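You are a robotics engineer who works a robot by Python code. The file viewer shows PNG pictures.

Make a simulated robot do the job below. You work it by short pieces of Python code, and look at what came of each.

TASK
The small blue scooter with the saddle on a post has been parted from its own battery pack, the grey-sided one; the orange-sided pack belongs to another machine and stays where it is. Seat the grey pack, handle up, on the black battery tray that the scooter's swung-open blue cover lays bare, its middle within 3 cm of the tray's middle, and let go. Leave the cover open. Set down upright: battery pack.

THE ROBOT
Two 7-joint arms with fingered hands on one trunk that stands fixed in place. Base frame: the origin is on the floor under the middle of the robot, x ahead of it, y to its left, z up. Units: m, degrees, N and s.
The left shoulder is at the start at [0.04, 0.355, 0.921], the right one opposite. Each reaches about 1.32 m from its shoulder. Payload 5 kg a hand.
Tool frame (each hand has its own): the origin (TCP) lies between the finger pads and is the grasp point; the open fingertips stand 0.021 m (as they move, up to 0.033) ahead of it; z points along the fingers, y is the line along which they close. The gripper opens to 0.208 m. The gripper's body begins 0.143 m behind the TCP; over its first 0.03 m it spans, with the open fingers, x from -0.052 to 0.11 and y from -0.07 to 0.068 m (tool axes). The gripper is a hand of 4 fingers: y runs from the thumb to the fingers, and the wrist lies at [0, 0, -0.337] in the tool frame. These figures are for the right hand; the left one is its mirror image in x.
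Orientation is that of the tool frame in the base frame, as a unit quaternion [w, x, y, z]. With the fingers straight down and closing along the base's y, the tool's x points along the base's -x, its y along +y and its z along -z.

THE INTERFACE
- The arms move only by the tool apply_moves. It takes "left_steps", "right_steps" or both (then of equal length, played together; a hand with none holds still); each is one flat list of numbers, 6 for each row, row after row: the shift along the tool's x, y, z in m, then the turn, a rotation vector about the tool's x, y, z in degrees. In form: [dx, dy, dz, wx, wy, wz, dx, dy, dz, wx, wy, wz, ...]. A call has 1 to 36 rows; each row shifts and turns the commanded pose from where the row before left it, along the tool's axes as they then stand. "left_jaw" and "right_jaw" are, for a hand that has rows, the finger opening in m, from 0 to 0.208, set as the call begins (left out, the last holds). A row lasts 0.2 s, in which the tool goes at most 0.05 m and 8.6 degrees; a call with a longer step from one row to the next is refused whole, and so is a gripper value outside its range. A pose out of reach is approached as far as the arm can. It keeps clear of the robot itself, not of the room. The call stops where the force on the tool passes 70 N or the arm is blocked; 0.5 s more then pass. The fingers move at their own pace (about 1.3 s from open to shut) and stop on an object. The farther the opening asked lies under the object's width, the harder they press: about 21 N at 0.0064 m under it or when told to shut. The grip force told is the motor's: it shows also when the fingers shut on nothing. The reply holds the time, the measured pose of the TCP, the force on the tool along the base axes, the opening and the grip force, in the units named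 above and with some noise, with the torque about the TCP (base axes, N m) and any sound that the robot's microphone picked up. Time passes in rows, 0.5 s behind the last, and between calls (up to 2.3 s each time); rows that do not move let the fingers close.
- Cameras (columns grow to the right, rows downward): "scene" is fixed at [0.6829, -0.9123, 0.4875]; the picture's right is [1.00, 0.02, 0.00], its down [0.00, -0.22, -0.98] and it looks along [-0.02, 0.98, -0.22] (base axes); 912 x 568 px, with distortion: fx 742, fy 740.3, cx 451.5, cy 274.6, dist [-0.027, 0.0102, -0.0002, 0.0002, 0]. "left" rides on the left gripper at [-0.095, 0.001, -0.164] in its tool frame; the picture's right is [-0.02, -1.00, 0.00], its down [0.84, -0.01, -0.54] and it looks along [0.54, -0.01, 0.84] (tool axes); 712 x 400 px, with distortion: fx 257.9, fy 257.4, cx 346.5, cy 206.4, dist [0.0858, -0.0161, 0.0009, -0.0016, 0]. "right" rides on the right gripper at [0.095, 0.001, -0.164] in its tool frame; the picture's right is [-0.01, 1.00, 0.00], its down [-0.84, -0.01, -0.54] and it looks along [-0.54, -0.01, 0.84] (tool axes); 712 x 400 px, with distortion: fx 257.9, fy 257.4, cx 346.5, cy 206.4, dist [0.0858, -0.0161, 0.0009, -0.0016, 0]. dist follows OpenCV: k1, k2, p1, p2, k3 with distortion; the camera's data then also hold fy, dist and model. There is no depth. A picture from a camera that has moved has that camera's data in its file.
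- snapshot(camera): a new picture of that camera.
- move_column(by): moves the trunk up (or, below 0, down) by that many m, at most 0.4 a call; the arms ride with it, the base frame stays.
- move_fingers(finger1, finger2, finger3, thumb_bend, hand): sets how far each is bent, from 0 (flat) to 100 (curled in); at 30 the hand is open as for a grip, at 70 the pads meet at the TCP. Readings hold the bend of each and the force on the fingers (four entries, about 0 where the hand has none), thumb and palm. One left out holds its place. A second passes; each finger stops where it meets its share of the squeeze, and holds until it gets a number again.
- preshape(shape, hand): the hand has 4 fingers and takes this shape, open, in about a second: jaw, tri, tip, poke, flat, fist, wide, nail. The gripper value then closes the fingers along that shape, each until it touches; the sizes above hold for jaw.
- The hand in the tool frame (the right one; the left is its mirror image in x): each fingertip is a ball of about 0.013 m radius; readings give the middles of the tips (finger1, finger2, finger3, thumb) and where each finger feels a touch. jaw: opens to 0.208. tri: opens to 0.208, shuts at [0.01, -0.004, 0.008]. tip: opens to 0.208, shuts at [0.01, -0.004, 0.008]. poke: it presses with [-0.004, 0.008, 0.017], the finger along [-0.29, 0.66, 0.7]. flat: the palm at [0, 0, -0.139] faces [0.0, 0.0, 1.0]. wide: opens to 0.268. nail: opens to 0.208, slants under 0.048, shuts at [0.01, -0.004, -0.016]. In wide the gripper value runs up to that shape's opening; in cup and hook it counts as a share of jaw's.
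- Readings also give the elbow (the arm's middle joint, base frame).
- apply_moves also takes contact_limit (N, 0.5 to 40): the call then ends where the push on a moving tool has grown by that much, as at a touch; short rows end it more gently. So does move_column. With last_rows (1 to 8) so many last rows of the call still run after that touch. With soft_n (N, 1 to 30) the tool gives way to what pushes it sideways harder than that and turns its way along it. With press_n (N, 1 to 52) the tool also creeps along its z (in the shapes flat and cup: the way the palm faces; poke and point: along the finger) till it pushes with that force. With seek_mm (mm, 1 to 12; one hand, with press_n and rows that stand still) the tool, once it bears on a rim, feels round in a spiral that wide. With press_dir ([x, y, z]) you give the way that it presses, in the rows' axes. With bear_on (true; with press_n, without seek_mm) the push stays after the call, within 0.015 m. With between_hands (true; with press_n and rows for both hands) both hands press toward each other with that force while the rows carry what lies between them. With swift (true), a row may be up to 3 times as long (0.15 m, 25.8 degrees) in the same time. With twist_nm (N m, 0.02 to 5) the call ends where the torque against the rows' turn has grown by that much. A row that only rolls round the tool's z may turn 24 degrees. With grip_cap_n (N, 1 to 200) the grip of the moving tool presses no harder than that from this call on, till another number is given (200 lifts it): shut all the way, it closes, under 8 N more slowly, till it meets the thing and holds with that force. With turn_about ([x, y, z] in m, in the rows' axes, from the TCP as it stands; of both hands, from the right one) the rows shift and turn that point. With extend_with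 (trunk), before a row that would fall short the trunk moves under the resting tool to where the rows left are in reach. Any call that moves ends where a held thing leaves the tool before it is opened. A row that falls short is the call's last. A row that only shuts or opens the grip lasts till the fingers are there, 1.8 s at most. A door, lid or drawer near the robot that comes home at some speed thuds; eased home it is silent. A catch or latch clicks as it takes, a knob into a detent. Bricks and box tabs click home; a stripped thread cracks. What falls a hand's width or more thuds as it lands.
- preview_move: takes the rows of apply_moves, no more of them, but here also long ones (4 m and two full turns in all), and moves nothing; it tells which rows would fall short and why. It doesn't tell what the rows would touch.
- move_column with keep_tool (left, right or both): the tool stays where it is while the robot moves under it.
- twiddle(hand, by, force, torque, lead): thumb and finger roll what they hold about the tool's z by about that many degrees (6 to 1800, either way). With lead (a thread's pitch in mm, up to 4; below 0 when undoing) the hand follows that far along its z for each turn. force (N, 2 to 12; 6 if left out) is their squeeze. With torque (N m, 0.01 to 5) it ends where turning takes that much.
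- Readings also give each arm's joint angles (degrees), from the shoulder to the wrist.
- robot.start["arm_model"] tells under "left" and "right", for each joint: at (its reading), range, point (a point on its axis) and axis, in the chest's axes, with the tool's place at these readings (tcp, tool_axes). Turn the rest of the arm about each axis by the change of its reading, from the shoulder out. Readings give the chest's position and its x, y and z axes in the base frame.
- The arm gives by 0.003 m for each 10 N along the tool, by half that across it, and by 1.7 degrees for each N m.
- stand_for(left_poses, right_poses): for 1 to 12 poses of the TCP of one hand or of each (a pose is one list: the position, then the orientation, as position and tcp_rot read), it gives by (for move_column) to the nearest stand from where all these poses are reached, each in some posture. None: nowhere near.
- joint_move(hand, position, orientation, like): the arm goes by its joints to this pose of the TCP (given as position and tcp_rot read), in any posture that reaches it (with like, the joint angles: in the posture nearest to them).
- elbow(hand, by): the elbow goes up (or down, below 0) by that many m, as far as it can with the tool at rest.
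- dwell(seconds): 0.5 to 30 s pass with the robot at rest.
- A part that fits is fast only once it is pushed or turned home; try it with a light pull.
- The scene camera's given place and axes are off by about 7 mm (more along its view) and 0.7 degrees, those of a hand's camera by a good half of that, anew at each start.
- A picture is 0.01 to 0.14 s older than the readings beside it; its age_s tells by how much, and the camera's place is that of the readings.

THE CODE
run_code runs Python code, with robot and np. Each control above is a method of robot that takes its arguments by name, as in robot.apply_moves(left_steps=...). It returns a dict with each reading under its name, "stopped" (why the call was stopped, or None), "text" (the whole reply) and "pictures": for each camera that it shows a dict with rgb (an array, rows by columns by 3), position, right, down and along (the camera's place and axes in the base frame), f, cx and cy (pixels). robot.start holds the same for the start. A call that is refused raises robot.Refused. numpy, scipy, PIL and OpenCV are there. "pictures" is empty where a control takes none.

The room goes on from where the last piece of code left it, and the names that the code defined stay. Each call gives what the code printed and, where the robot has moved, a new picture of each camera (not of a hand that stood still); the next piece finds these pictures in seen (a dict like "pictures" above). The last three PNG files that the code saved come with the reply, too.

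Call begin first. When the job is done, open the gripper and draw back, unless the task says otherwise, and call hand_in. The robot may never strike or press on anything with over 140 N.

Request:
begin()

```text
The code runs in /workdir/runs/start0.
time: 0.0
left_position: [0.6444, 0.2007, 0.477]
left_tcp_rot: [0.001, 0.037, 0.999, 0.001]
left_force: [0.0, -0.8, 0.6]
left_ft_torque: [0.0, -0.01, -0.01]
left_gripper_width: 0.2079
left_gripper_force: 0.1
left_shape: jaw
left_bend: [30.0, 30.0, 30.0, 30.0]
left_finger forces: [0.0, 0.0, 0.0, 0.0, 0.1, 0.0]
left_fingertips: [[-0.0294, 0.1168, 0.0087], [0.0288, 0.117, 0.0087], [0.0286, -0.117, 0.0082], [-0.0292, -0.1163, 0.0075]]
left_joint angles: [53.3, 27.3, -50.0, 108.6, 58.4, -115.2, 146.8]
left_elbow: [0.4079, 0.5647, 0.6315]
right_position: [0.4875, -0.2995, 0.4115]
right_tcp_rot: [0.001, 0.037, 0.999, 0.0]
right_force: [0.9, 0.0, -0.2]
right_ft_torque: [-0.01, 0.0, 0.01]
right_gripper_width: 0.2079
right_gripper_force: 0.1
right_shape: jaw
right_bend: [30.0, 30.0, 30.0, 30.0]
right_finger forces: [0.0, 0.1, 0.1, 0.0, 0.0, 0.0]
right_fingertips: [[0.0291, 0.1151, 0.0088], [-0.0287, 0.1161, 0.0095], [-0.0286, -0.1161, 0.0088], [0.0292, -0.1176, 0.0085]]
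right_joint angles: [40.9, 46.8, -52.3, 130.1, 59.5, -106.1, -19.0]
right_elbow: [0.2749, -0.7078, 0.638]
trunk travel left (down, up): [-0.3, 0.321]
chest position: [0.0207, -0.0014, 0.9227]
chest axes: [[0.9968, 0.0, -0.0797], [0.0, 1.0, 0.0], [0.0797, 0.0, 0.9968]]
at 0 s; pictures: scene, right, left
```

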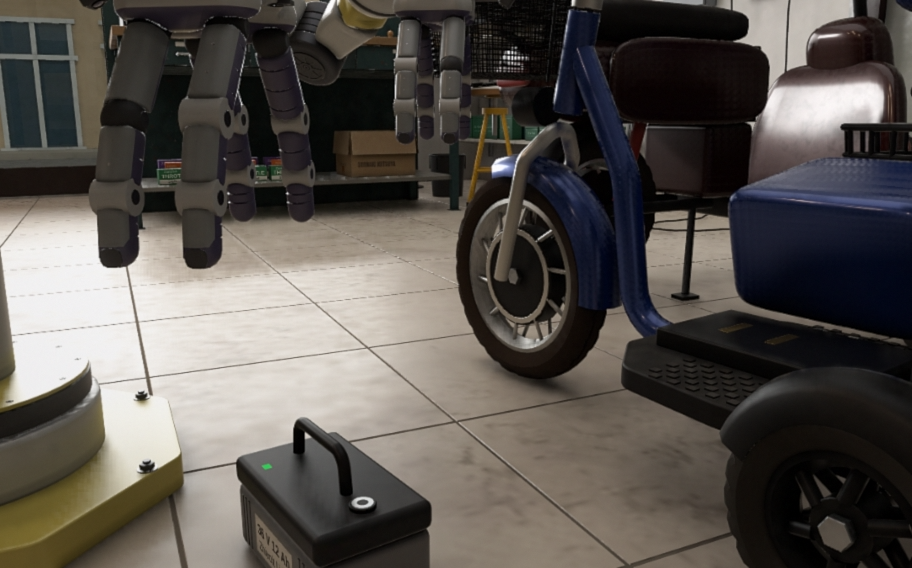

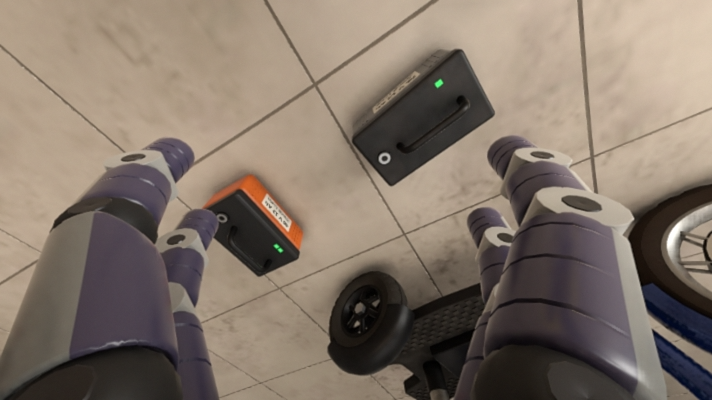

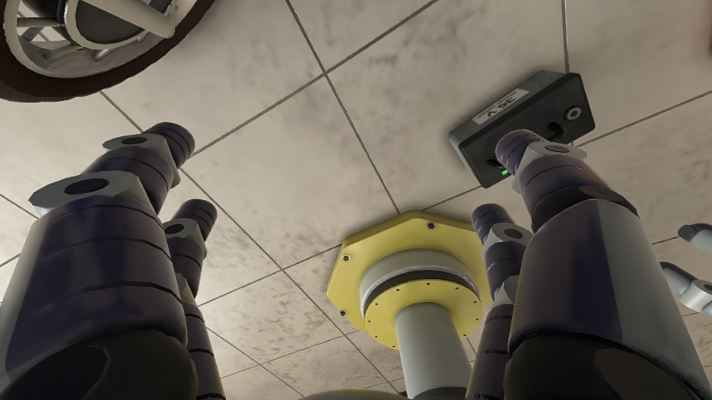

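```python
import numpy as np, cv2, json
from PIL import Image
from scipy.spatial.transform import Rotation as Rot
S=robot.start
print(S.keys())
for k,v in S['pictures'].items():
    print(k,{a:(b if a!='rgb' else b.shape) for a,b in v.items()})
print(S['arm_model'])
print(seen.keys() if 'seen' in globals() else None)
for k,v in S['pictures'].items():
    im=Image.fromarray(v['rgb']); im.resize((im.width*2,im.height*2),Image.LANCZOS).save(f'start_{k}.png')
```

```text
dict_keys(['stopped', 'text', 'time', 'left_position', 'left_tcp_rot', 'left_force', 'left_ft_torque', 'left_gripper_width', 'left_gripper_force', 'left_shape', 'left_bend', 'left_finger forces', 'left_fingertips', 'left_joint angles', 'left_elbow', 'right_position', 'right_tcp_rot', 'right_force', 'right_ft_torque', 'right_gripper_width', 'right_gripper_force', 'right_shape', 'right_bend', 'right_finger forces', 'right_fingertips', 'right_joint angles', 'right_elbow', 'trunk travel left (down, up)', 'chest position', 'chest axes', 'pictures', 'arm_model'])
scene {'position': array([ 0.6829, -0.9123,  0.4875]), 'right': array([0.9998, 0.0193, 0.    ]), 'down': array([ 0.0042, -0.2183, -0.9759]), 'along': array([-0.0189,  0.9757, -0.2183]), 'f': 742.0, 'cx': 451.5, 'cy': 274.6, 'fy': 740.3, 'dist': array([-0.027 ,  0.0102, -0.0002,  0.0002,  0.    ]), 'model': 'radial', 'age_s': 0.052, 'rgb': (568, 912, 3)}
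right {'position': array([ 0.3924, -0.2897,  0.5739]), 'right': array([ 0.0871,  0.9962, -0.0015]), 'down': array([ 0.8389, -0.0726,  0.5394]), 'along': array([ 0.5372, -0.0482, -0.842 ]), 'f': 257.9, 'cx': 346.5, 'cy': 206.4, 'fy': 257.4, 'dist': array([ 0.0858, -0.0161,  0.0009, -0.0016,  0.    ]), 'model': 'radial', 'age_s': 0.037, 'rgb': (400, 712, 3)}
left {'position': array([0.7395, 0.1935, 0.6414]), 'right': array([-5.760e-02, -9.983e-01, -8.000e-04]), 'down': array([-0.8408,  0.0481,  0.5392]), 'along': array([-0.5382,  0.0317, -0.8421]), 'f': 257.9, 'cx': 346.5, 'cy': 206.4, 'fy': 257.4, 'dist': array([ 0.0858, -0.0161,  0.0009, -0.0016,  0.    ]), 'model': 'radial', 'age_s': 0.027, 'rgb': (400, 712, 3)}
{'left': {'at': [53.34, 27.34, -49.99, 108.57, 58.38, -115.17, 146.79], 'range': [[-66.0, 170.0], [-23.0, 147.0], [-147.0, 147.0], [2.0, 144.0], [-164.0, 164.0], [-115.0, 115.0], [-172.0, 172.0]], 'point': [[0.02, 0.2686, 0.0], [0.02, 0.3553, 0.0], [0.1289, 0.4255, -0.0811], [0.4079, 0.5641, -0.2589], [0.5018, 0.4531, -0.205], [0.6311, 0.2, -0.0582], [0.6355, 0.2, -0.1131]], 'axis': [[0.0, -1.0, 0.0], [0.5971, 0.0, 0.8022], [-0.7126, -0.4593, 0.5304], [-0.2205, -0.5711, -0.7907], [-0.4045, 0.7912, -0.4587], [-0.8714, -0.4857, -0.0694], [-0.0793, -0.0001, 0.9969]], 'slides': [False, False, False, False, False, False, False], 'tcp': [0.6579, 0.2001, -0.3943], 'tool_axes': [[-0.9942, 0.0724, -0.0791], [0.0722, 0.9974, 0.0058], [0.0793, 0.0001, -0.9969]]}, 'right': {'at': [40.89, 46.8, -52.27, 130.12, 59.47, -106.12, -18.96], 'range': [[-66.0, 170.0], [-23.0, 147.0], [-147.0, 147.0], [2.0, 144.0], [-164.0, 164.0], [-115.0, 115.0], [-172.0, 172.0]], 'point': [[0.02, -0.2686, 0.0], [0.02, -0.3553, 0.0], [0.0885, -0.4668, -0.0791], [0.2796, -0.7067, -0.265], [0.3657, -0.5814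, -0.2344], [0.4788, -0.2987, -0.1364], [0.4832, -0.2987, -0.1912]], 'axis': [[0.0, -1.0, 0.0], [-0.756, 0.0, -0.6546], [0.4481, -0.7289, -0.5175], [0.3059, -0.4189, 0.8549], [0.3536, 0.8837, 0.3065], [0.9168, -0.3925, 0.0738], [0.0801, -0.0004, -0.9968]], 'slides': [False, False, False, False, False, False, False], 'tcp': [0.5058, -0.2988, -0.4725], 'tool_axes': [[-0.9942, 0.0724, -0.0799], [0.0722, 0.9974, 0.0054], [0.0801, -0.0004, -0.9968]]}}
dict_keys(['scene', 'right', 'left'])
at 0 s; pictures: start_scene.png, start_right.png, start_left.png
```

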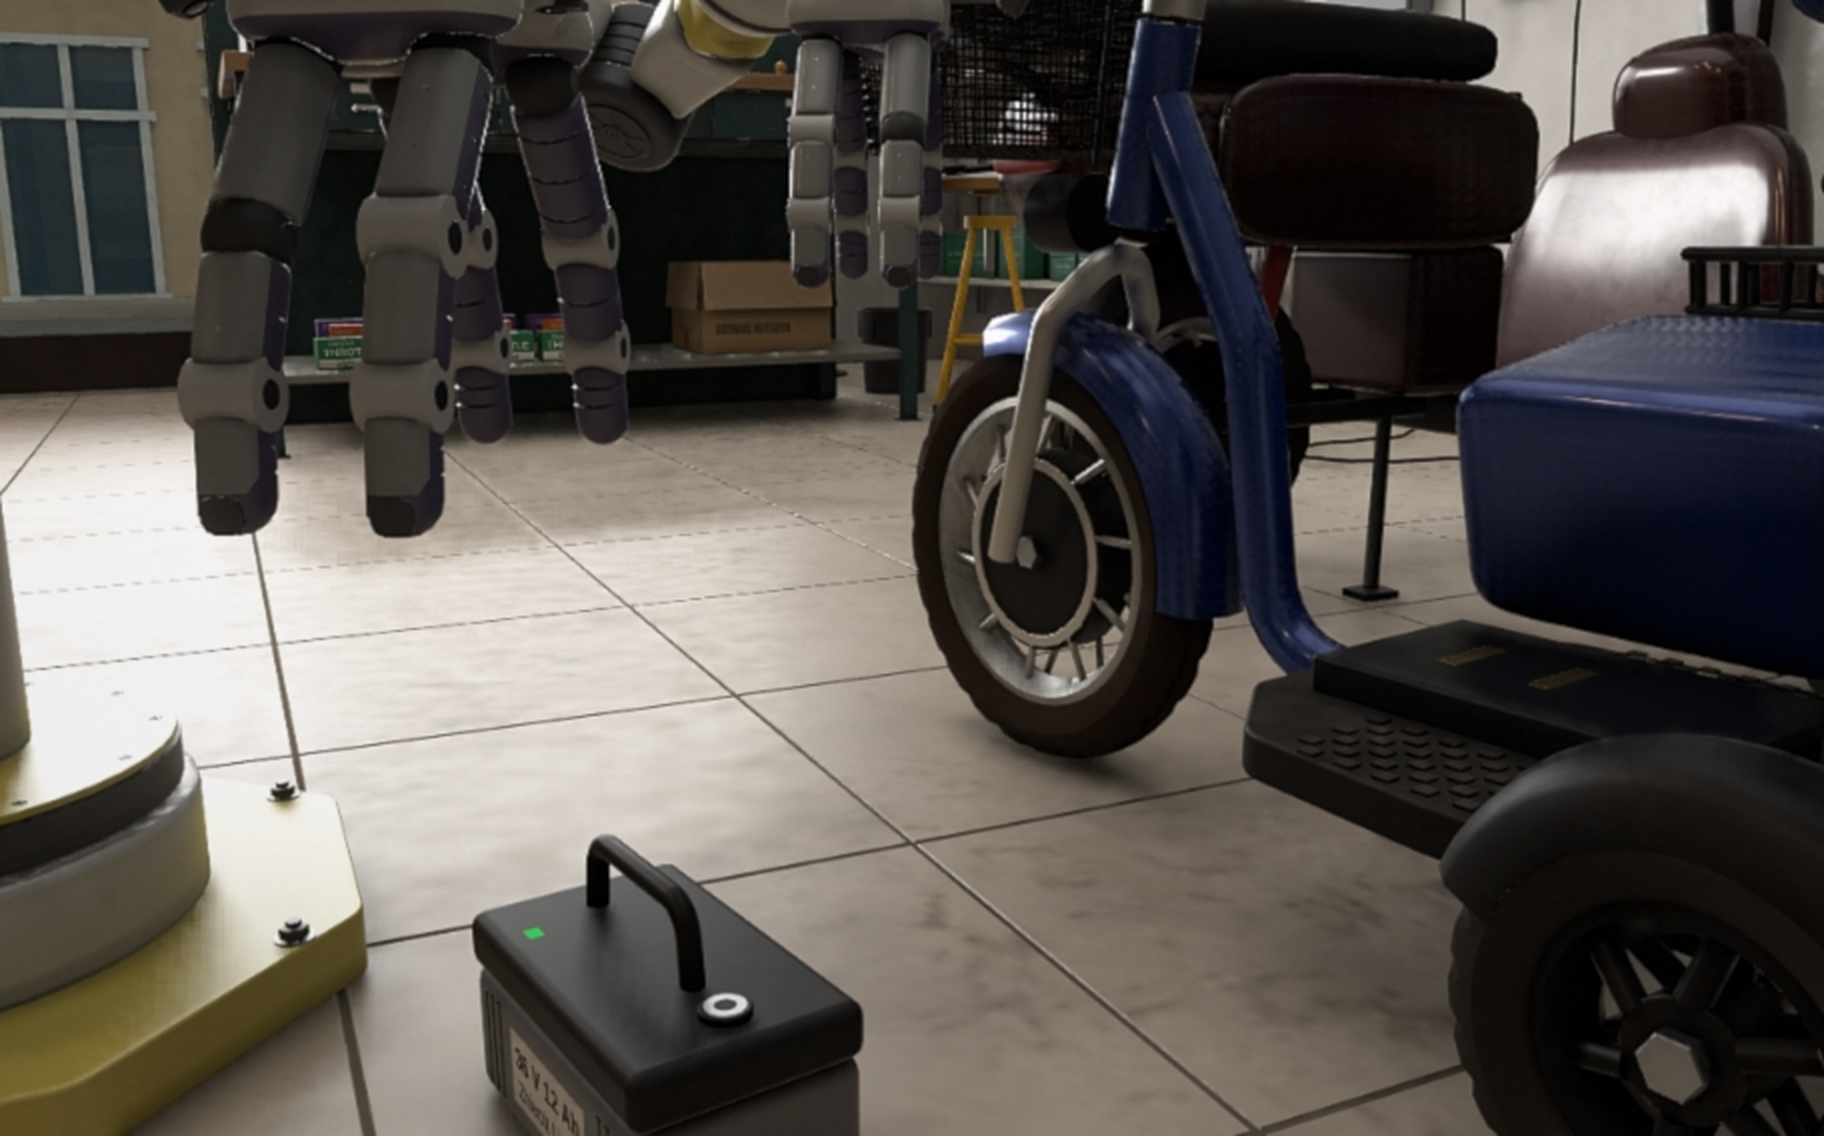

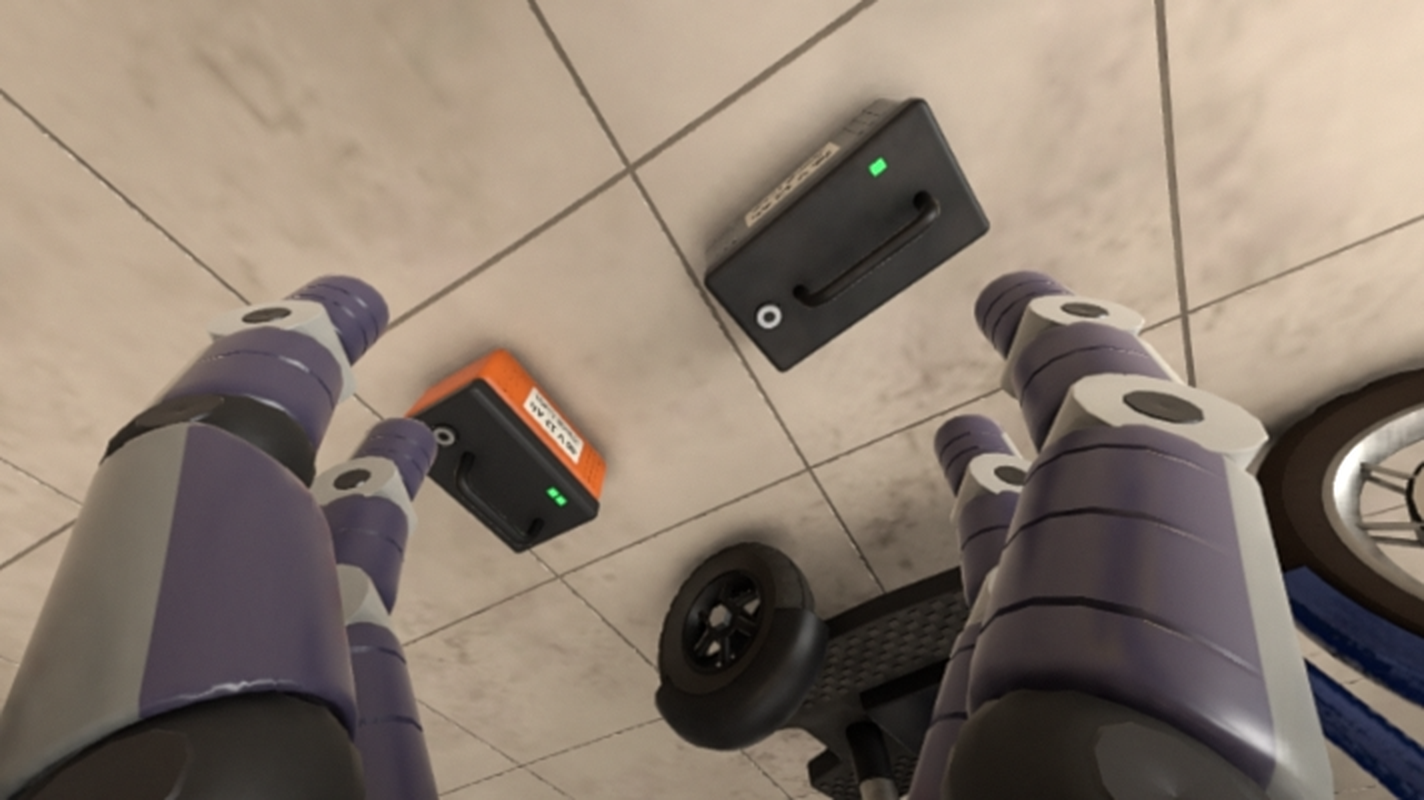

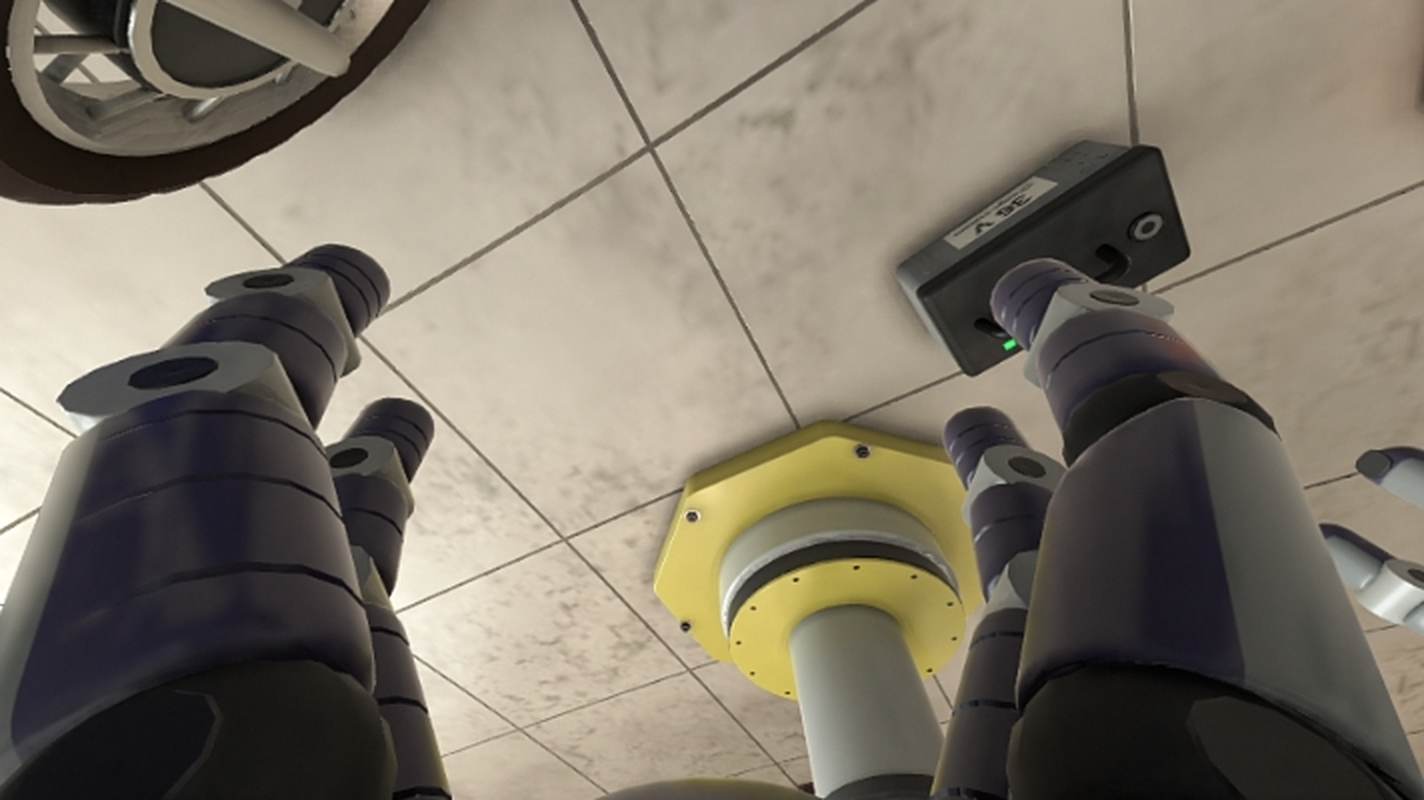

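```python
def Kof(c): return np.array([[c['f'],0,c['cx']],[0,c['fy'],c['cy']],[0,0,1.]])
def ray(c,u,v):
    p=cv2.undistortPointsIter(np.array([[[u,v]]],float),Kof(c),np.array(c['dist']),None,None,(3,50,1e-9))[0,0]
    d=p[0]*np.array(c['right'])+p[1]*np.array(c['down'])+np.array(c['along'])
    return np.array(c['position']),d/np.linalg.norm(d)
def atz(c,u,v,z):
    o,d=ray(c,u,v); return o+d*(z-o[2])/d[2]
def tri(*obs):
    A=np.zeros((3,3));b=np.zeros(3);rs=[]
    for c,u,v in obs:
        o,d=ray(c,u,v);M=np.eye(3)-np.outer(d,d);A+=M;b+=M@o;rs.append((o,M))
    p=np.linalg.solve(A,b)
    return p,[round(float(np.linalg.norm(M@(p-o))),4) for o,M in rs]
def proj(c,P):
    P=np.atleast_2d(np.array(P,float))
    Rm=np.array([c['right'],c['down'],c['along']])
    Q=(P-np.array(c['position']))@Rm.T
    uv,_=cv2.projectPoints(Q.reshape(-1,1,3),np.zeros(3),np.zeros(3),Kof(c),np.array(c['dist']))
    return uv.reshape(-1,2)
np.set_printoptions(precision=4,suppress=True)
P0=S['pictures'];sc,rc,lc=P0['scene'],P0['right'],P0['left']
print('key',tri((sc,362.5,503),(rc,384.2,158),(lc,573,113.5)))
print('led',tri((sc,266.5,466.5),(rc,438.7,83.3),(lc,504.5,172.5)))
print('key sr',tri((sc,362.5,503),(rc,384.2,158)))
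for n,o in dict(A=((sc,237,459),(rc,460,49),(lc,486,187)),B=((sc,316,540),(rc,353,140),(lc,595,127)),C=((sc,430,503),(rc,391,185),(lc,579,74)),D=((sc,334,433),(rc,494,112),(lc,459,147))).items():
    print(n,tri(*o))
print('post1',tri((sc,299,452),(rc,460,100)), 'post2',tri((sc,346,493),(rc,401,146)))
print('floor cross',atz(sc,456.5,421.5,0),atz(rc,405.5,234,0),atz(rc,315.5,83.5,0),atz(lc,325,73.5,0),atz(sc,367.5,348,0))
for z in (0.15,0.18,0.2,0.22):
    print(z,[atz(sc,u,v,z) for u,v in [(657,329),(732,310),(735,328),(781,339)]])
```

```text
key (array([ 0.5837, -0.2358,  0.1018]), [0.0044, 0.005, 0.001])
led (array([ 0.4634, -0.1471,  0.0959]), [0.0054, 0.0064, 0.0016])
key sr (array([ 0.5842, -0.2363,  0.102 ]), [0.0047, 0.0047])
A (array([ 0.4217, -0.1191,  0.0894]), [0.0056, 0.0053, 0.0013])
B (array([ 0.5484, -0.2935,  0.0942]), [0.0044, 0.0029, 0.002])
C (array([ 0.6501, -0.2217,  0.0942]), [0.0035, 0.0033, 0.0007])
D (array([ 0.5231, -0.0417,  0.0867]), [0.0063, 0.0044, 0.0024])
post1 (array([ 0.4931, -0.1081,  0.0947]), [0.0065, 0.0065]) post2 (array([ 0.5638, -0.2046,  0.0961]), [0.0063, 0.0063])
floor cross [0.6695 0.1906 0.    ] [ 0.8652 -0.1647  0.    ] [ 0.4624 -0.3586  0.    ] [0.6773 0.2444 0.    ] [0.4791 0.5602 0.    ]
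0.15 [array([0.984, 0.21 , 0.15 ]), array([1.1419, 0.3255, 0.15  ]), array([1.1089, 0.2174, 0.15  ]), array([1.1582, 0.1605, 0.15  ])]
0.18 [array([0.9572, 0.1103, 0.18  ]), array([1.1011, 0.2155, 0.18  ]), array([1.0711, 0.1169, 0.18  ]), array([1.1159, 0.0651, 0.18  ])]
0.2 [array([0.9394, 0.0438, 0.2   ]), array([1.0739, 0.1422, 0.2   ]), array([1.0458, 0.05  , 0.2   ]), array([1.0878, 0.0015, 0.2   ])]
0.22 [array([ 0.9215, -0.0227,  0.22  ]), array([1.0467, 0.0688, 0.22  ]), array([ 1.0206, -0.0169,  0.22  ]), array([ 1.0596, -0.062 ,  0.22  ])]
at 0 s; pictures: none, as the robot has not moved
```

```python
last=dict(S)
def q2R(q): return Rot.from_quat([q[1],q[2],q[3],q[0]])
def R2q(R):
    q=R.as_quat(); return [float(q[3]),float(q[0]),float(q[1]),float(q[2])]
def pose(h): return np.array(last[h+'_position'],float),q2R(last[h+'_tcp_rot'])
def rows_to(p0,R0,p1,R1,step=0.03,ang=6.0,n=None):
    rv=(R0.inv()*R1).as_rotvec(degrees=True)
    if n is None: n=max(1,int(np.ceil(max(np.linalg.norm(p1-p0)/step,np.linalg.norm(rv)/ang))))
    rows=[];R=R0
    for i in range(n):
        d=R.inv().apply((p1-p0)/n)
        rows.append(list(d)+list(rv/n)); R=R*Rot.from_rotvec(rv/n,degrees=True)
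    return rows
def flat(rows): return [float(x) for r in rows for x in r]
def upd(r):
    global last
    last={**last,**{k:v for k,v in r.items() if k!='pictures'}}
    return r
def show(h):
    print('t',last['time'],'stopped',last['stopped'],'pos',last[h+'_position'],'q',last[h+'_tcp_rot'],'F',last[h+'_force'],'T',last[h+'_ft_torque'],'w',last[h+'_gripper_width'],'gf',last[h+'_gripper_force'],'\n  joints',last[h+'_joint angles'],'elbow',last[h+'_elbow'],'chest',last['chest position'])
def goto(h,p=None,R=None,step=0.03,ang=6.0,preview=False,**kw):
    p0,R0=pose(h)
    p1=p0 if p is None else np.array(p,float); R1=R0 if R is None else R
    rows=rows_to(p0,R0,p1,R1,step,ang)
    if preview:
        r=robot.preview_move(**{h+'_steps':flat(rows)}); print(r['text']); return r
    for i in range(0,len(rows),36):
        r=upd(robot.apply_moves(**{h+'_steps':flat(rows[i:i+36])},**kw))
        if r['stopped']: break
    show(h); return r
def Rdown(yaw=0,pitch=0):
    # fingers down; yaw about base z; pitch>0 swings fingers toward the (yawed) +x
    return Rot.from_euler('z',yaw,degrees=True)*Rot.from_euler('y',-pitch,degrees=True)*Rot.from_matrix(np.array([[-1,0,0],[0,1,0],[0,0,-1.]]).T)
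def save(c,name,s=2,rot=False,gamma=1.0,crop=None):
    a=c['rgb']
    if crop: a=a[crop[1]:crop[3],crop[0]:crop[2]]
    a=(255*(a/255.)**gamma).astype(np.uint8)
    im=Image.fromarray(a); im=im.resize((int(im.width*s),int(im.height*s)),Image.LANCZOS)
    if rot: im=im.rotate(180)
    im.save(name+'.png')
goto('right',[0.55,-0.25,0.70],Rdown(15,30),preview=True)
```

```text
right hand would fall short: row 8, 9 (row 8: joint 4 at its end (1 is at the shoulder); short by 0.01 m and 2.0 degrees; the last pose is in reach with the trunk moved by -0.15 m; with extend_with the robot looks for a place from which the rows are in reach)
right fingertips at the last pose, as now bent (base frame): [[0.499, -0.143, 0.677], [0.548, -0.13, 0.706], [0.608, -0.354, 0.706], [0.56, -0.368, 0.678]]
at 0 s; pictures: scene
```

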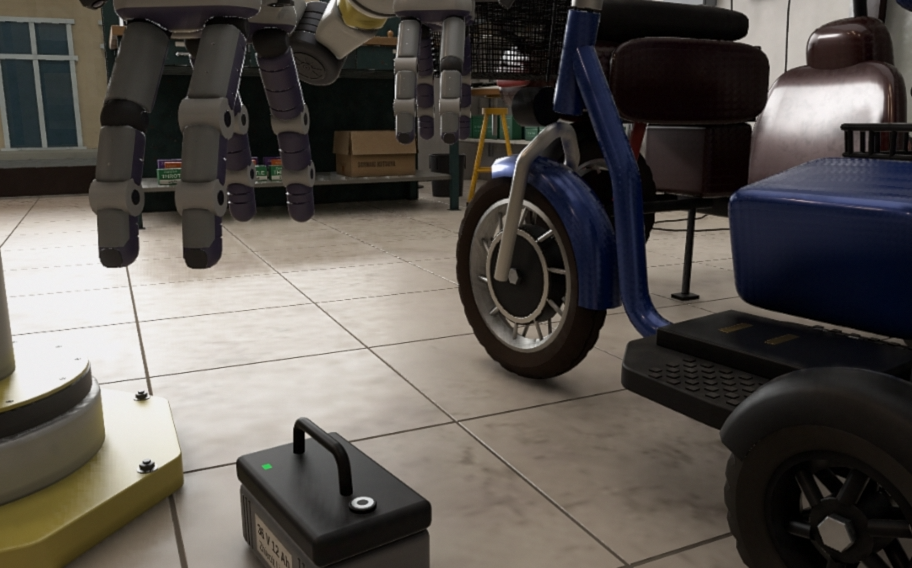

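```python
r=goto('right',[0.66,-0.22,0.58],Rdown(15,35),preview=True)
if 'short' not in r['text'].split('\n')[0] or 'no row' in r['text']:
    goto('right',[0.66,-0.22,0.58],Rdown(15,35))
    c1=robot.snapshot(camera='right')
    print(c1.keys())
    c1=c1['pictures']['right']; save(c1,'r1',2,True,0.7)
```

```text
every row is in reach
right fingertips at the last pose, as now bent (base frame): [[0.611, -0.112, 0.555], [0.657, -0.1, 0.588], [0.717, -0.324, 0.588], [0.671, -0.337, 0.556]]
t 2.4 stopped None pos [0.6582, -0.2196, 0.5806] q [0.296, -0.125, 0.946, 0.036] F [-0.4, 0.6, -0.2] T [-0.06, 0.01, -0.05] w 0.2079 gf 0.0 
  joints [55.1, 44.9, -55.4, 134.9, 42.3, -93.9, -33.6] elbow [0.3484, -0.6941, 0.6933] chest [0.0199, 0.0, 0.9233]
dict_keys(['stopped', 'text', 'taken', 'pictures'])
at 2 s; pictures: scene, right, r1.png
```

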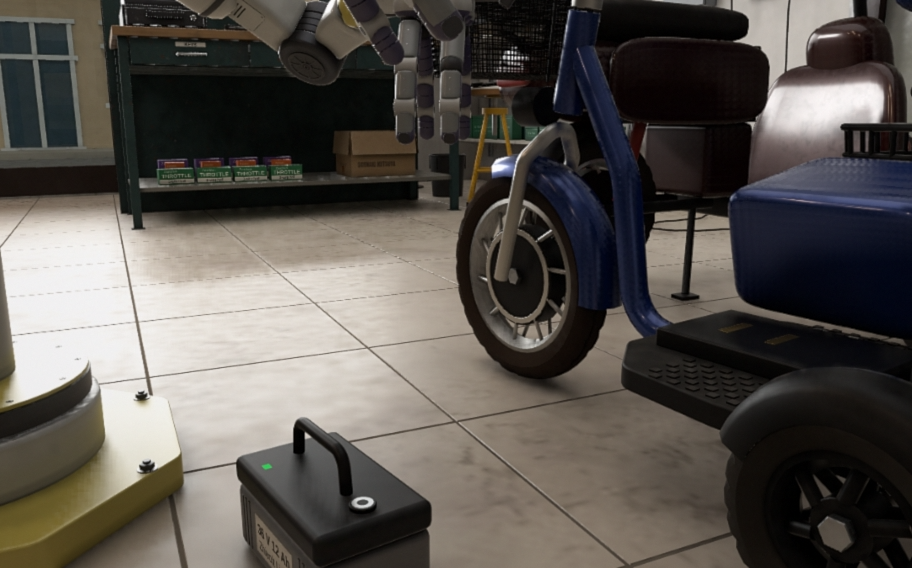

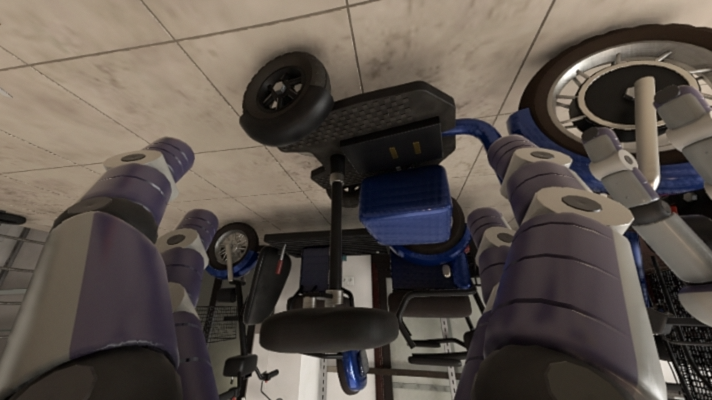

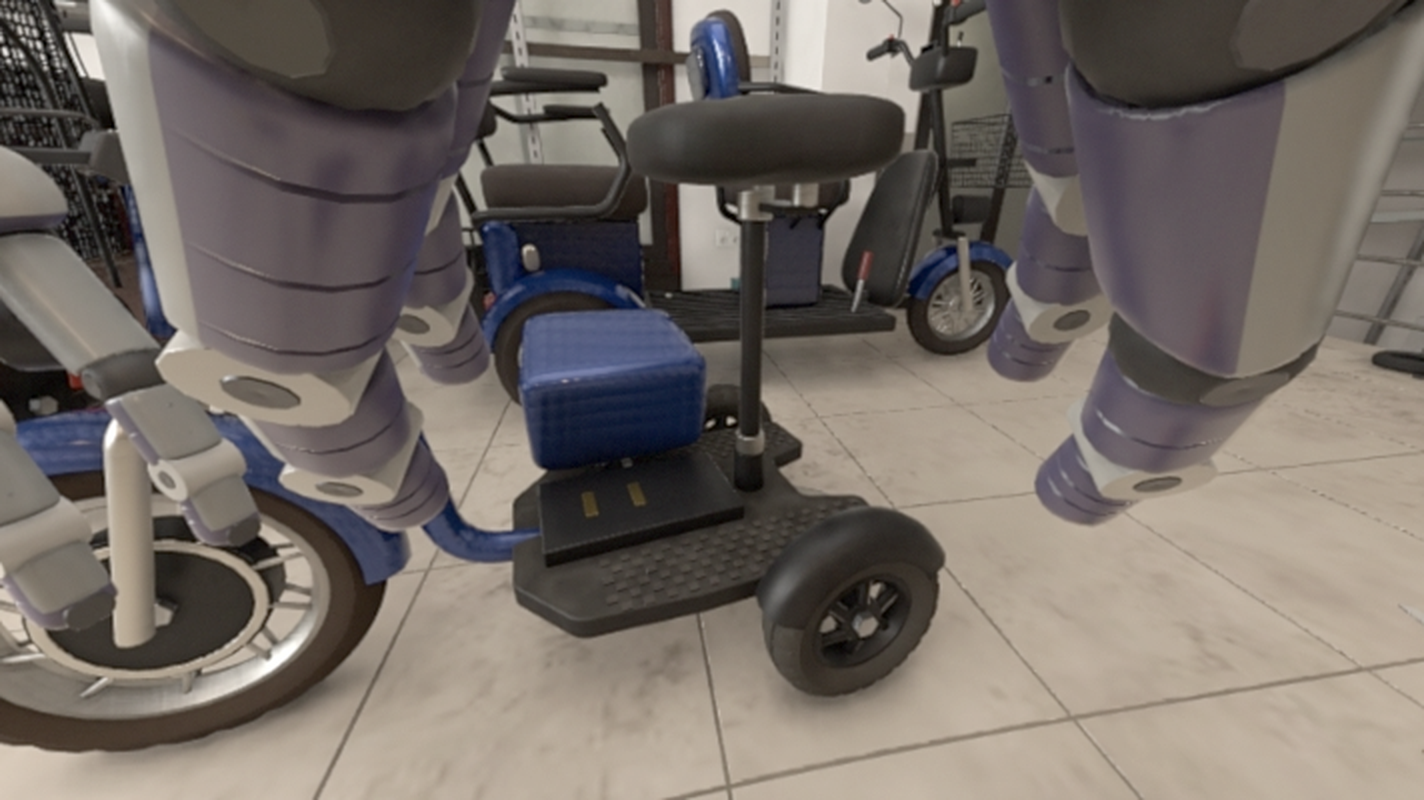

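```python
from PIL import ImageDraw
def zoom(c,name,box,s=6,gamma=0.6,grid=10,pts=None):
    a=c['rgb'][box[1]:box[3],box[0]:box[2]]
    a=(255*(a/255.)**gamma).astype(np.uint8)
    im=Image.fromarray(a).resize((a.shape[1]*s,a.shape[0]*s),Image.BICUBIC)
    d=ImageDraw.Draw(im)
    for u in range(-(-box[0]//grid)*grid,box[2],grid):
        x=(u-box[0]+.5)*s; d.line([x,0,x,8],fill=(255,255,0)); d.text((x+2,8),str(u),fill=(255,255,0))
    for v in range(-(-box[1]//grid)*grid,box[3],grid):
        y=(v-box[1]+.5)*s; d.line([0,y,8,y],fill=(255,255,0)); d.text((10,y-4),str(v),fill=(255,255,0))
    if pts is not None:
        for u,v in pts:
            x=(u-box[0]+.5)*s;y=(v-box[1]+.5)*s; d.ellipse([x-3,y-3,x+3,y+3],outline=(255,0,0))
    im.save(name+'.png')
def un(box,s,X,Y): return box[0]+X/s-.5, box[1]+Y/s-.5
sc1=seen['scene']
zoom(c1,'z1',(290,70,480,230),7,0.55)
zoom(sc1,'z2',(600,270,912,440),5,0.5,20)
```

```text
at 2 s; pictures: z1.png, z2.png
```

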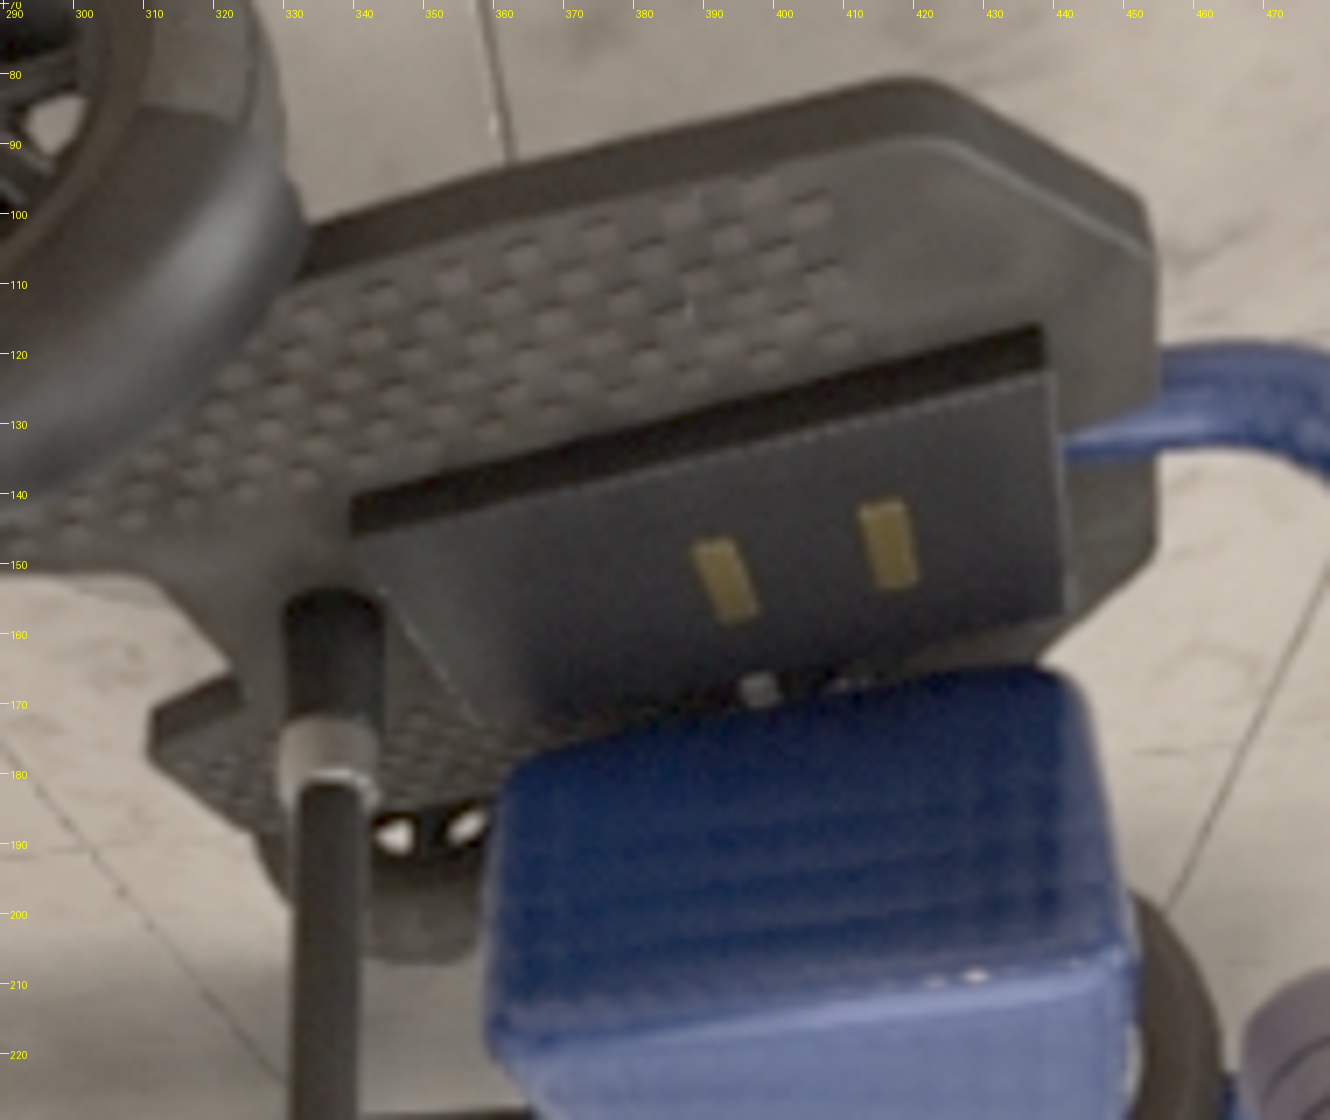

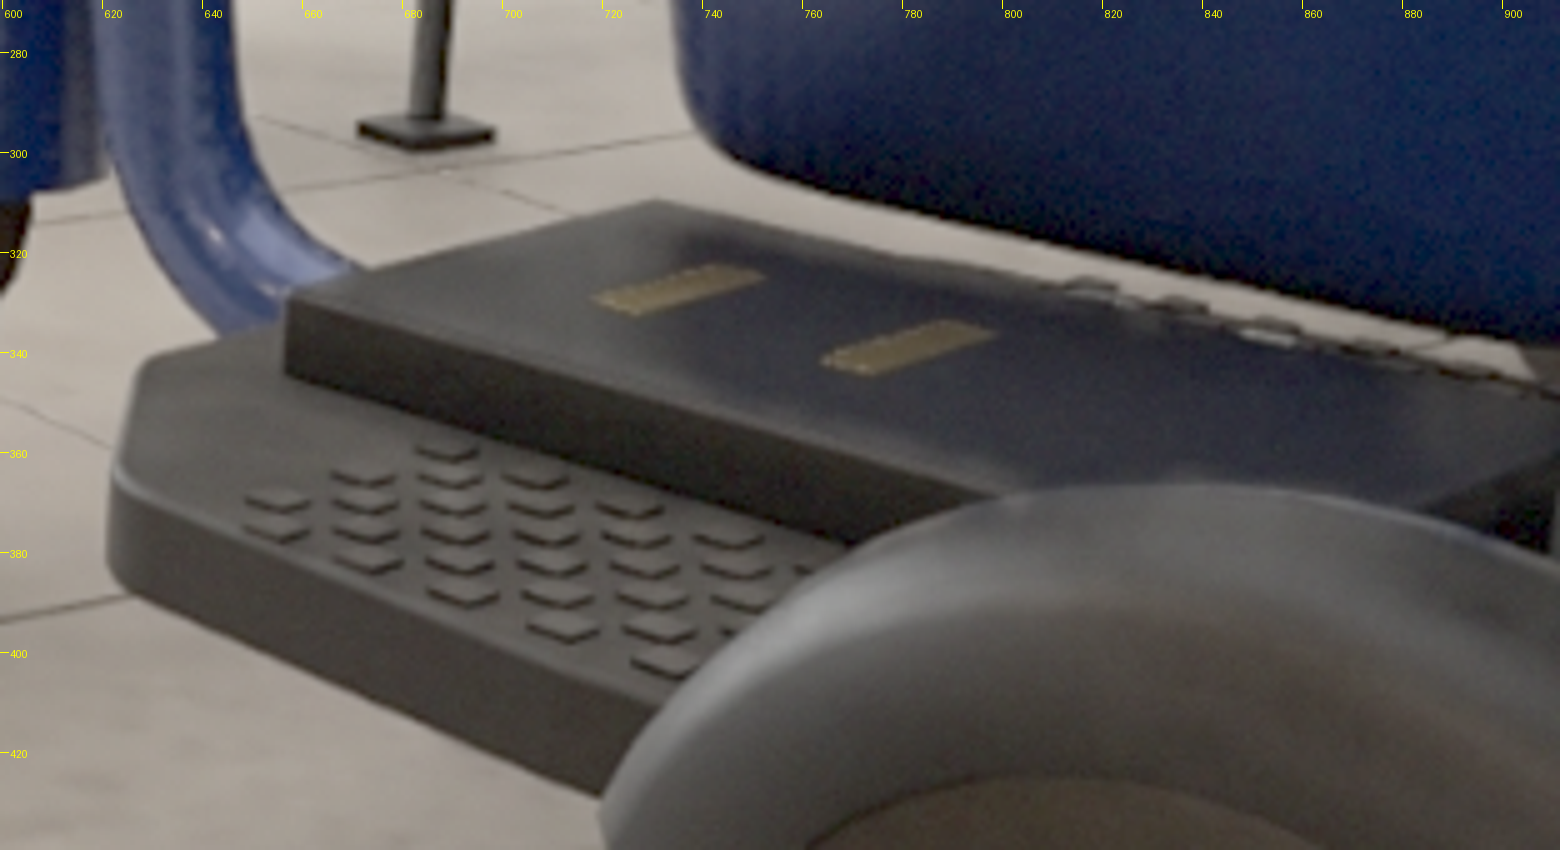

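```python
b1=(290,70);b2=(600,270)
def R1(X,Y): return (c1,)+un(b1,7,X,Y)
def S1(X,Y): return (sc1,)+un(b2,5,X,Y)
T={}
T['nf']=tri(R1(1052,370),S1(285,300)); T['ff']=tri(R1(1070,612),S1(657,199))
T['k1']=tri(R1(888,545),S1(680,289)); T['k2']=tri(R1(725,580),S1(908,347))
T['nf_bot']=tri(R1(1042,323),S1(285,373))
for k,v in T.items(): print(k,v)
z=T['k1'][0][2]
for zz in (z,z+0.01):
  for n,(X,Y) in dict(nf=(1052,370),ff=(1070,612),nr=(352,537),fr=(488,735),k1=(888,545),k2=(725,580)).items(): print(n,atz(*R1(X,Y),zz))
print('cover top front',tri(R1(1130,955),(sc1,731,197)),'cover bot front',tri(R1(1070,675),(sc1,743,298)))
print('post',atz(*R1(335,610),z-0.025))
# saddle in vertical plane of the scooter axis
a=T['k1'][0];b=T['k2'][0];ax=(a-b);ax[2]=0;ax/=np.linalg.norm(ax);nrm=np.array([ax[1],-ax[0],0]);print(ax,np.degrees(np.arctan2(ax[1],ax[0])))
def atplane(c,u,v,p,n):
    o,d=ray(c,u,v); return o+d*((p-o)@n)/(d@n)
for n,(X,Y) in dict(nose=(628,148),tail=(905,130),under=(750,190),top=(760,95),postb=(750,480)).items():
    print(n,atplane(c1,711.5-X/2,399.5-Y/2,a,nrm))
```

```text
nf (array([0.9633, 0.1151, 0.1837]), [0.0081, 0.0081])
ff (array([1.1028, 0.2133, 0.1874]), [0.0071, 0.0071])
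k1 (array([1.0715, 0.1051, 0.1899]), [0.0069, 0.0069])
k2 (array([1.112 , 0.0475, 0.1905]), [0.0061, 0.0061])
nf_bot (array([0.9643, 0.1147, 0.1614]), [0.0076, 0.0076])
nf [0.9686 0.1151 0.1899]
ff [1.1112 0.2164 0.1899]
nr [ 1.1309 -0.1193  0.1899]
fr [ 1.2816 -0.0123  0.1899]
k1 [1.0825 0.1094 0.1899]
k2 [1.123  0.051  0.1899]
nf [0.9584 0.1071 0.1999]
ff [1.0981 0.2062 0.1999]
nr [ 1.1173 -0.1223  0.1999]
fr [ 1.2648 -0.0176  0.1999]
k1 [1.07   0.1014 0.1999]
k2 [1.1096 0.0443 0.1999]
cover top front (array([1.0829, 0.1983, 0.3668]), [0.008, 0.008]) cover bot front (array([1.1257, 0.226 , 0.2037]), [0.0085, 0.0085])
post [ 1.2243 -0.1067  0.1649]
[-0.574   0.8189  0.    ] 125.02806094327912
nose [1.1288 0.0234 0.6826]
tail [ 1.3543 -0.2983  0.7049]
under [ 1.2196 -0.1061  0.6344]
top [ 1.2265 -0.1159  0.7421]
postb [ 1.2223 -0.11    0.178 ]
at 2 s; pictures: none, as the robot has not moved
```

```python
def snap(cam): return robot.snapshot(camera=cam)['pictures'][cam]
def safe_goto(h,p=None,R=None,**kw):
    r=goto(h,p,R,preview=True,step=kw.get('step',0.03),ang=kw.get('ang',6.0))
    if r['text'].startswith('every row is in reach'): return goto(h,p,R,**kw)
    print('NOT MOVED'); return None
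safe_goto('right',[0.72,-0.25,0.70],Rdown(45,60))
c2=snap('right'); save(c2,'r2',2,True,0.7)
```

```text
every row is in reach
right fingertips at the last pose, as now bent (base frame): [[0.634, -0.173, 0.669], [0.654, -0.153, 0.72], [0.819, -0.316, 0.719], [0.798, -0.338, 0.669]]
t 4.4 stopped None pos [0.72, -0.2507, 0.6976] q [0.463, -0.334, 0.798, 0.195] F [-0.1, 0.2, 0.1] T [0.03, -0.04, -0.01] w 0.2079 gf 0.0 
  joints [49.0, 66.8, -45.2, 129.1, 66.5, -42.0, -76.8] elbow [0.2168, -0.8134, 0.7809] chest [0.0199, -0.0001, 0.9233]
at 4 s; pictures: scene, right, r2.png
```

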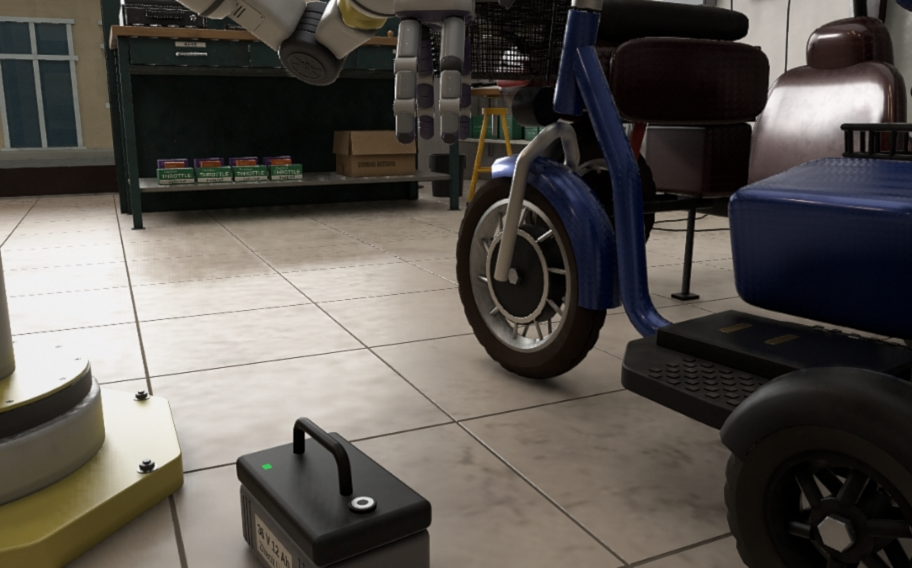

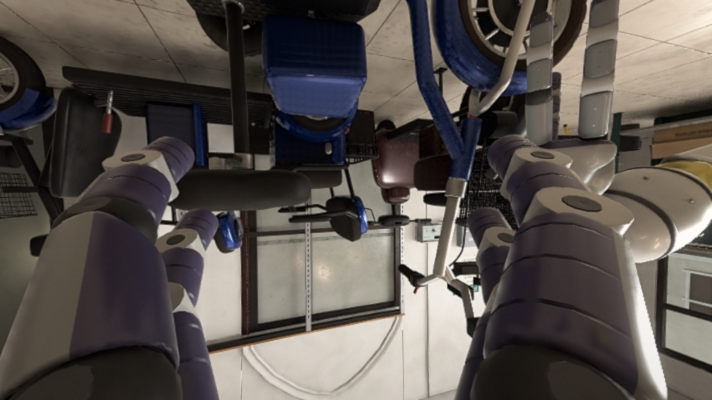

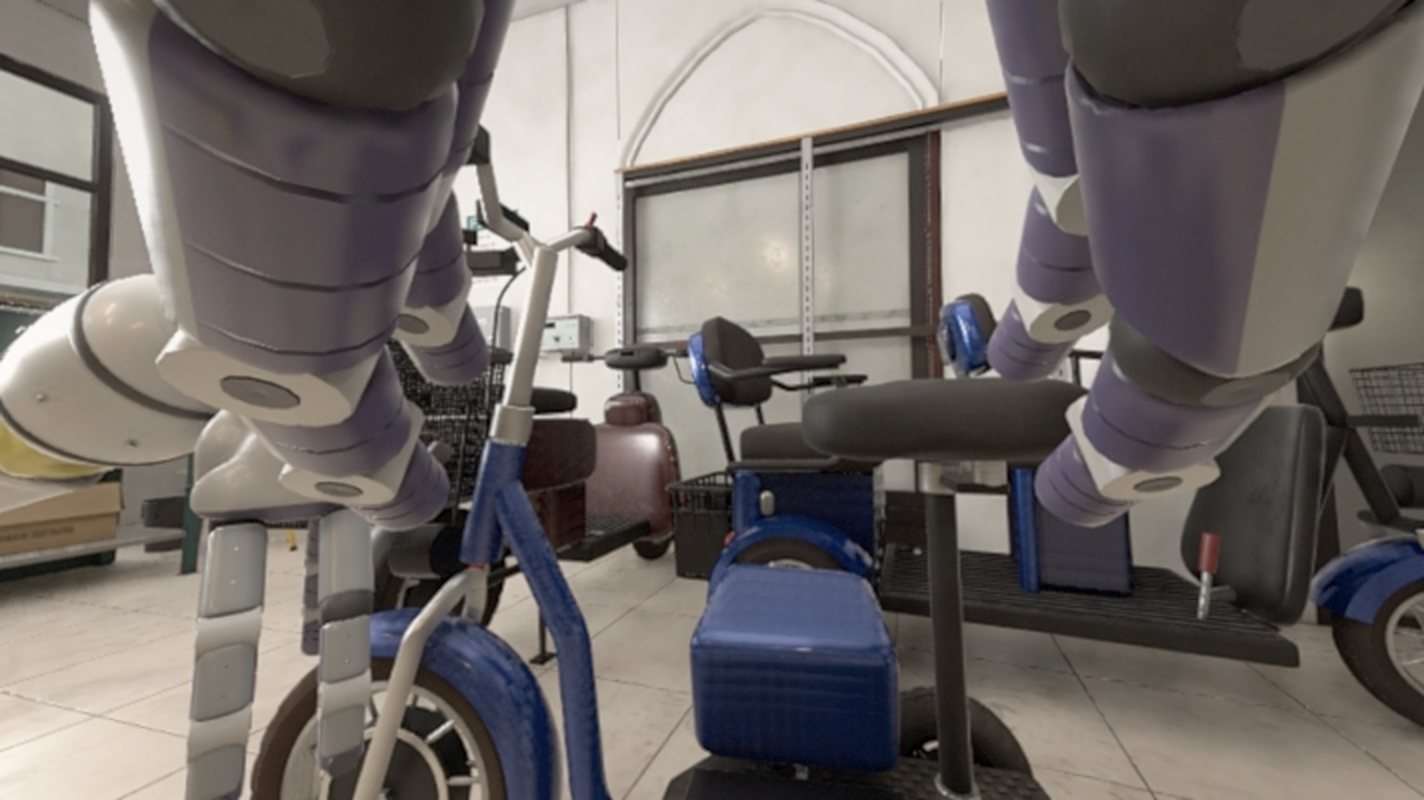

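```python
safe_goto('right',[0.92,-0.38,0.82],Rdown(55,15))
c3=snap('right'); save(c3,'r3',2,True,0.7)
```

```text
every row is in reach
right fingertips at the last pose, as now bent (base frame): [[0.81, -0.334, 0.805], [0.842, -0.288, 0.821], [1.033, -0.424, 0.821], [1.001, -0.469, 0.806]]
t 7.1 stopped None pos [0.9208, -0.3811, 0.8201] q [0.116, -0.456, 0.88, 0.061] F [0.4, 0.6, 0.2] T [-0.03, 0.04, 0.02] w 0.2079 gf 0.1 
  joints [94.7, 34.3, -60.0, 65.3, 83.5, -103.6, -114.7] elbow [0.4786, -0.6158, 0.9392] chest [0.0197, 0.0009, 0.9212]
at 7 s; pictures: scene, right, r3.png
```

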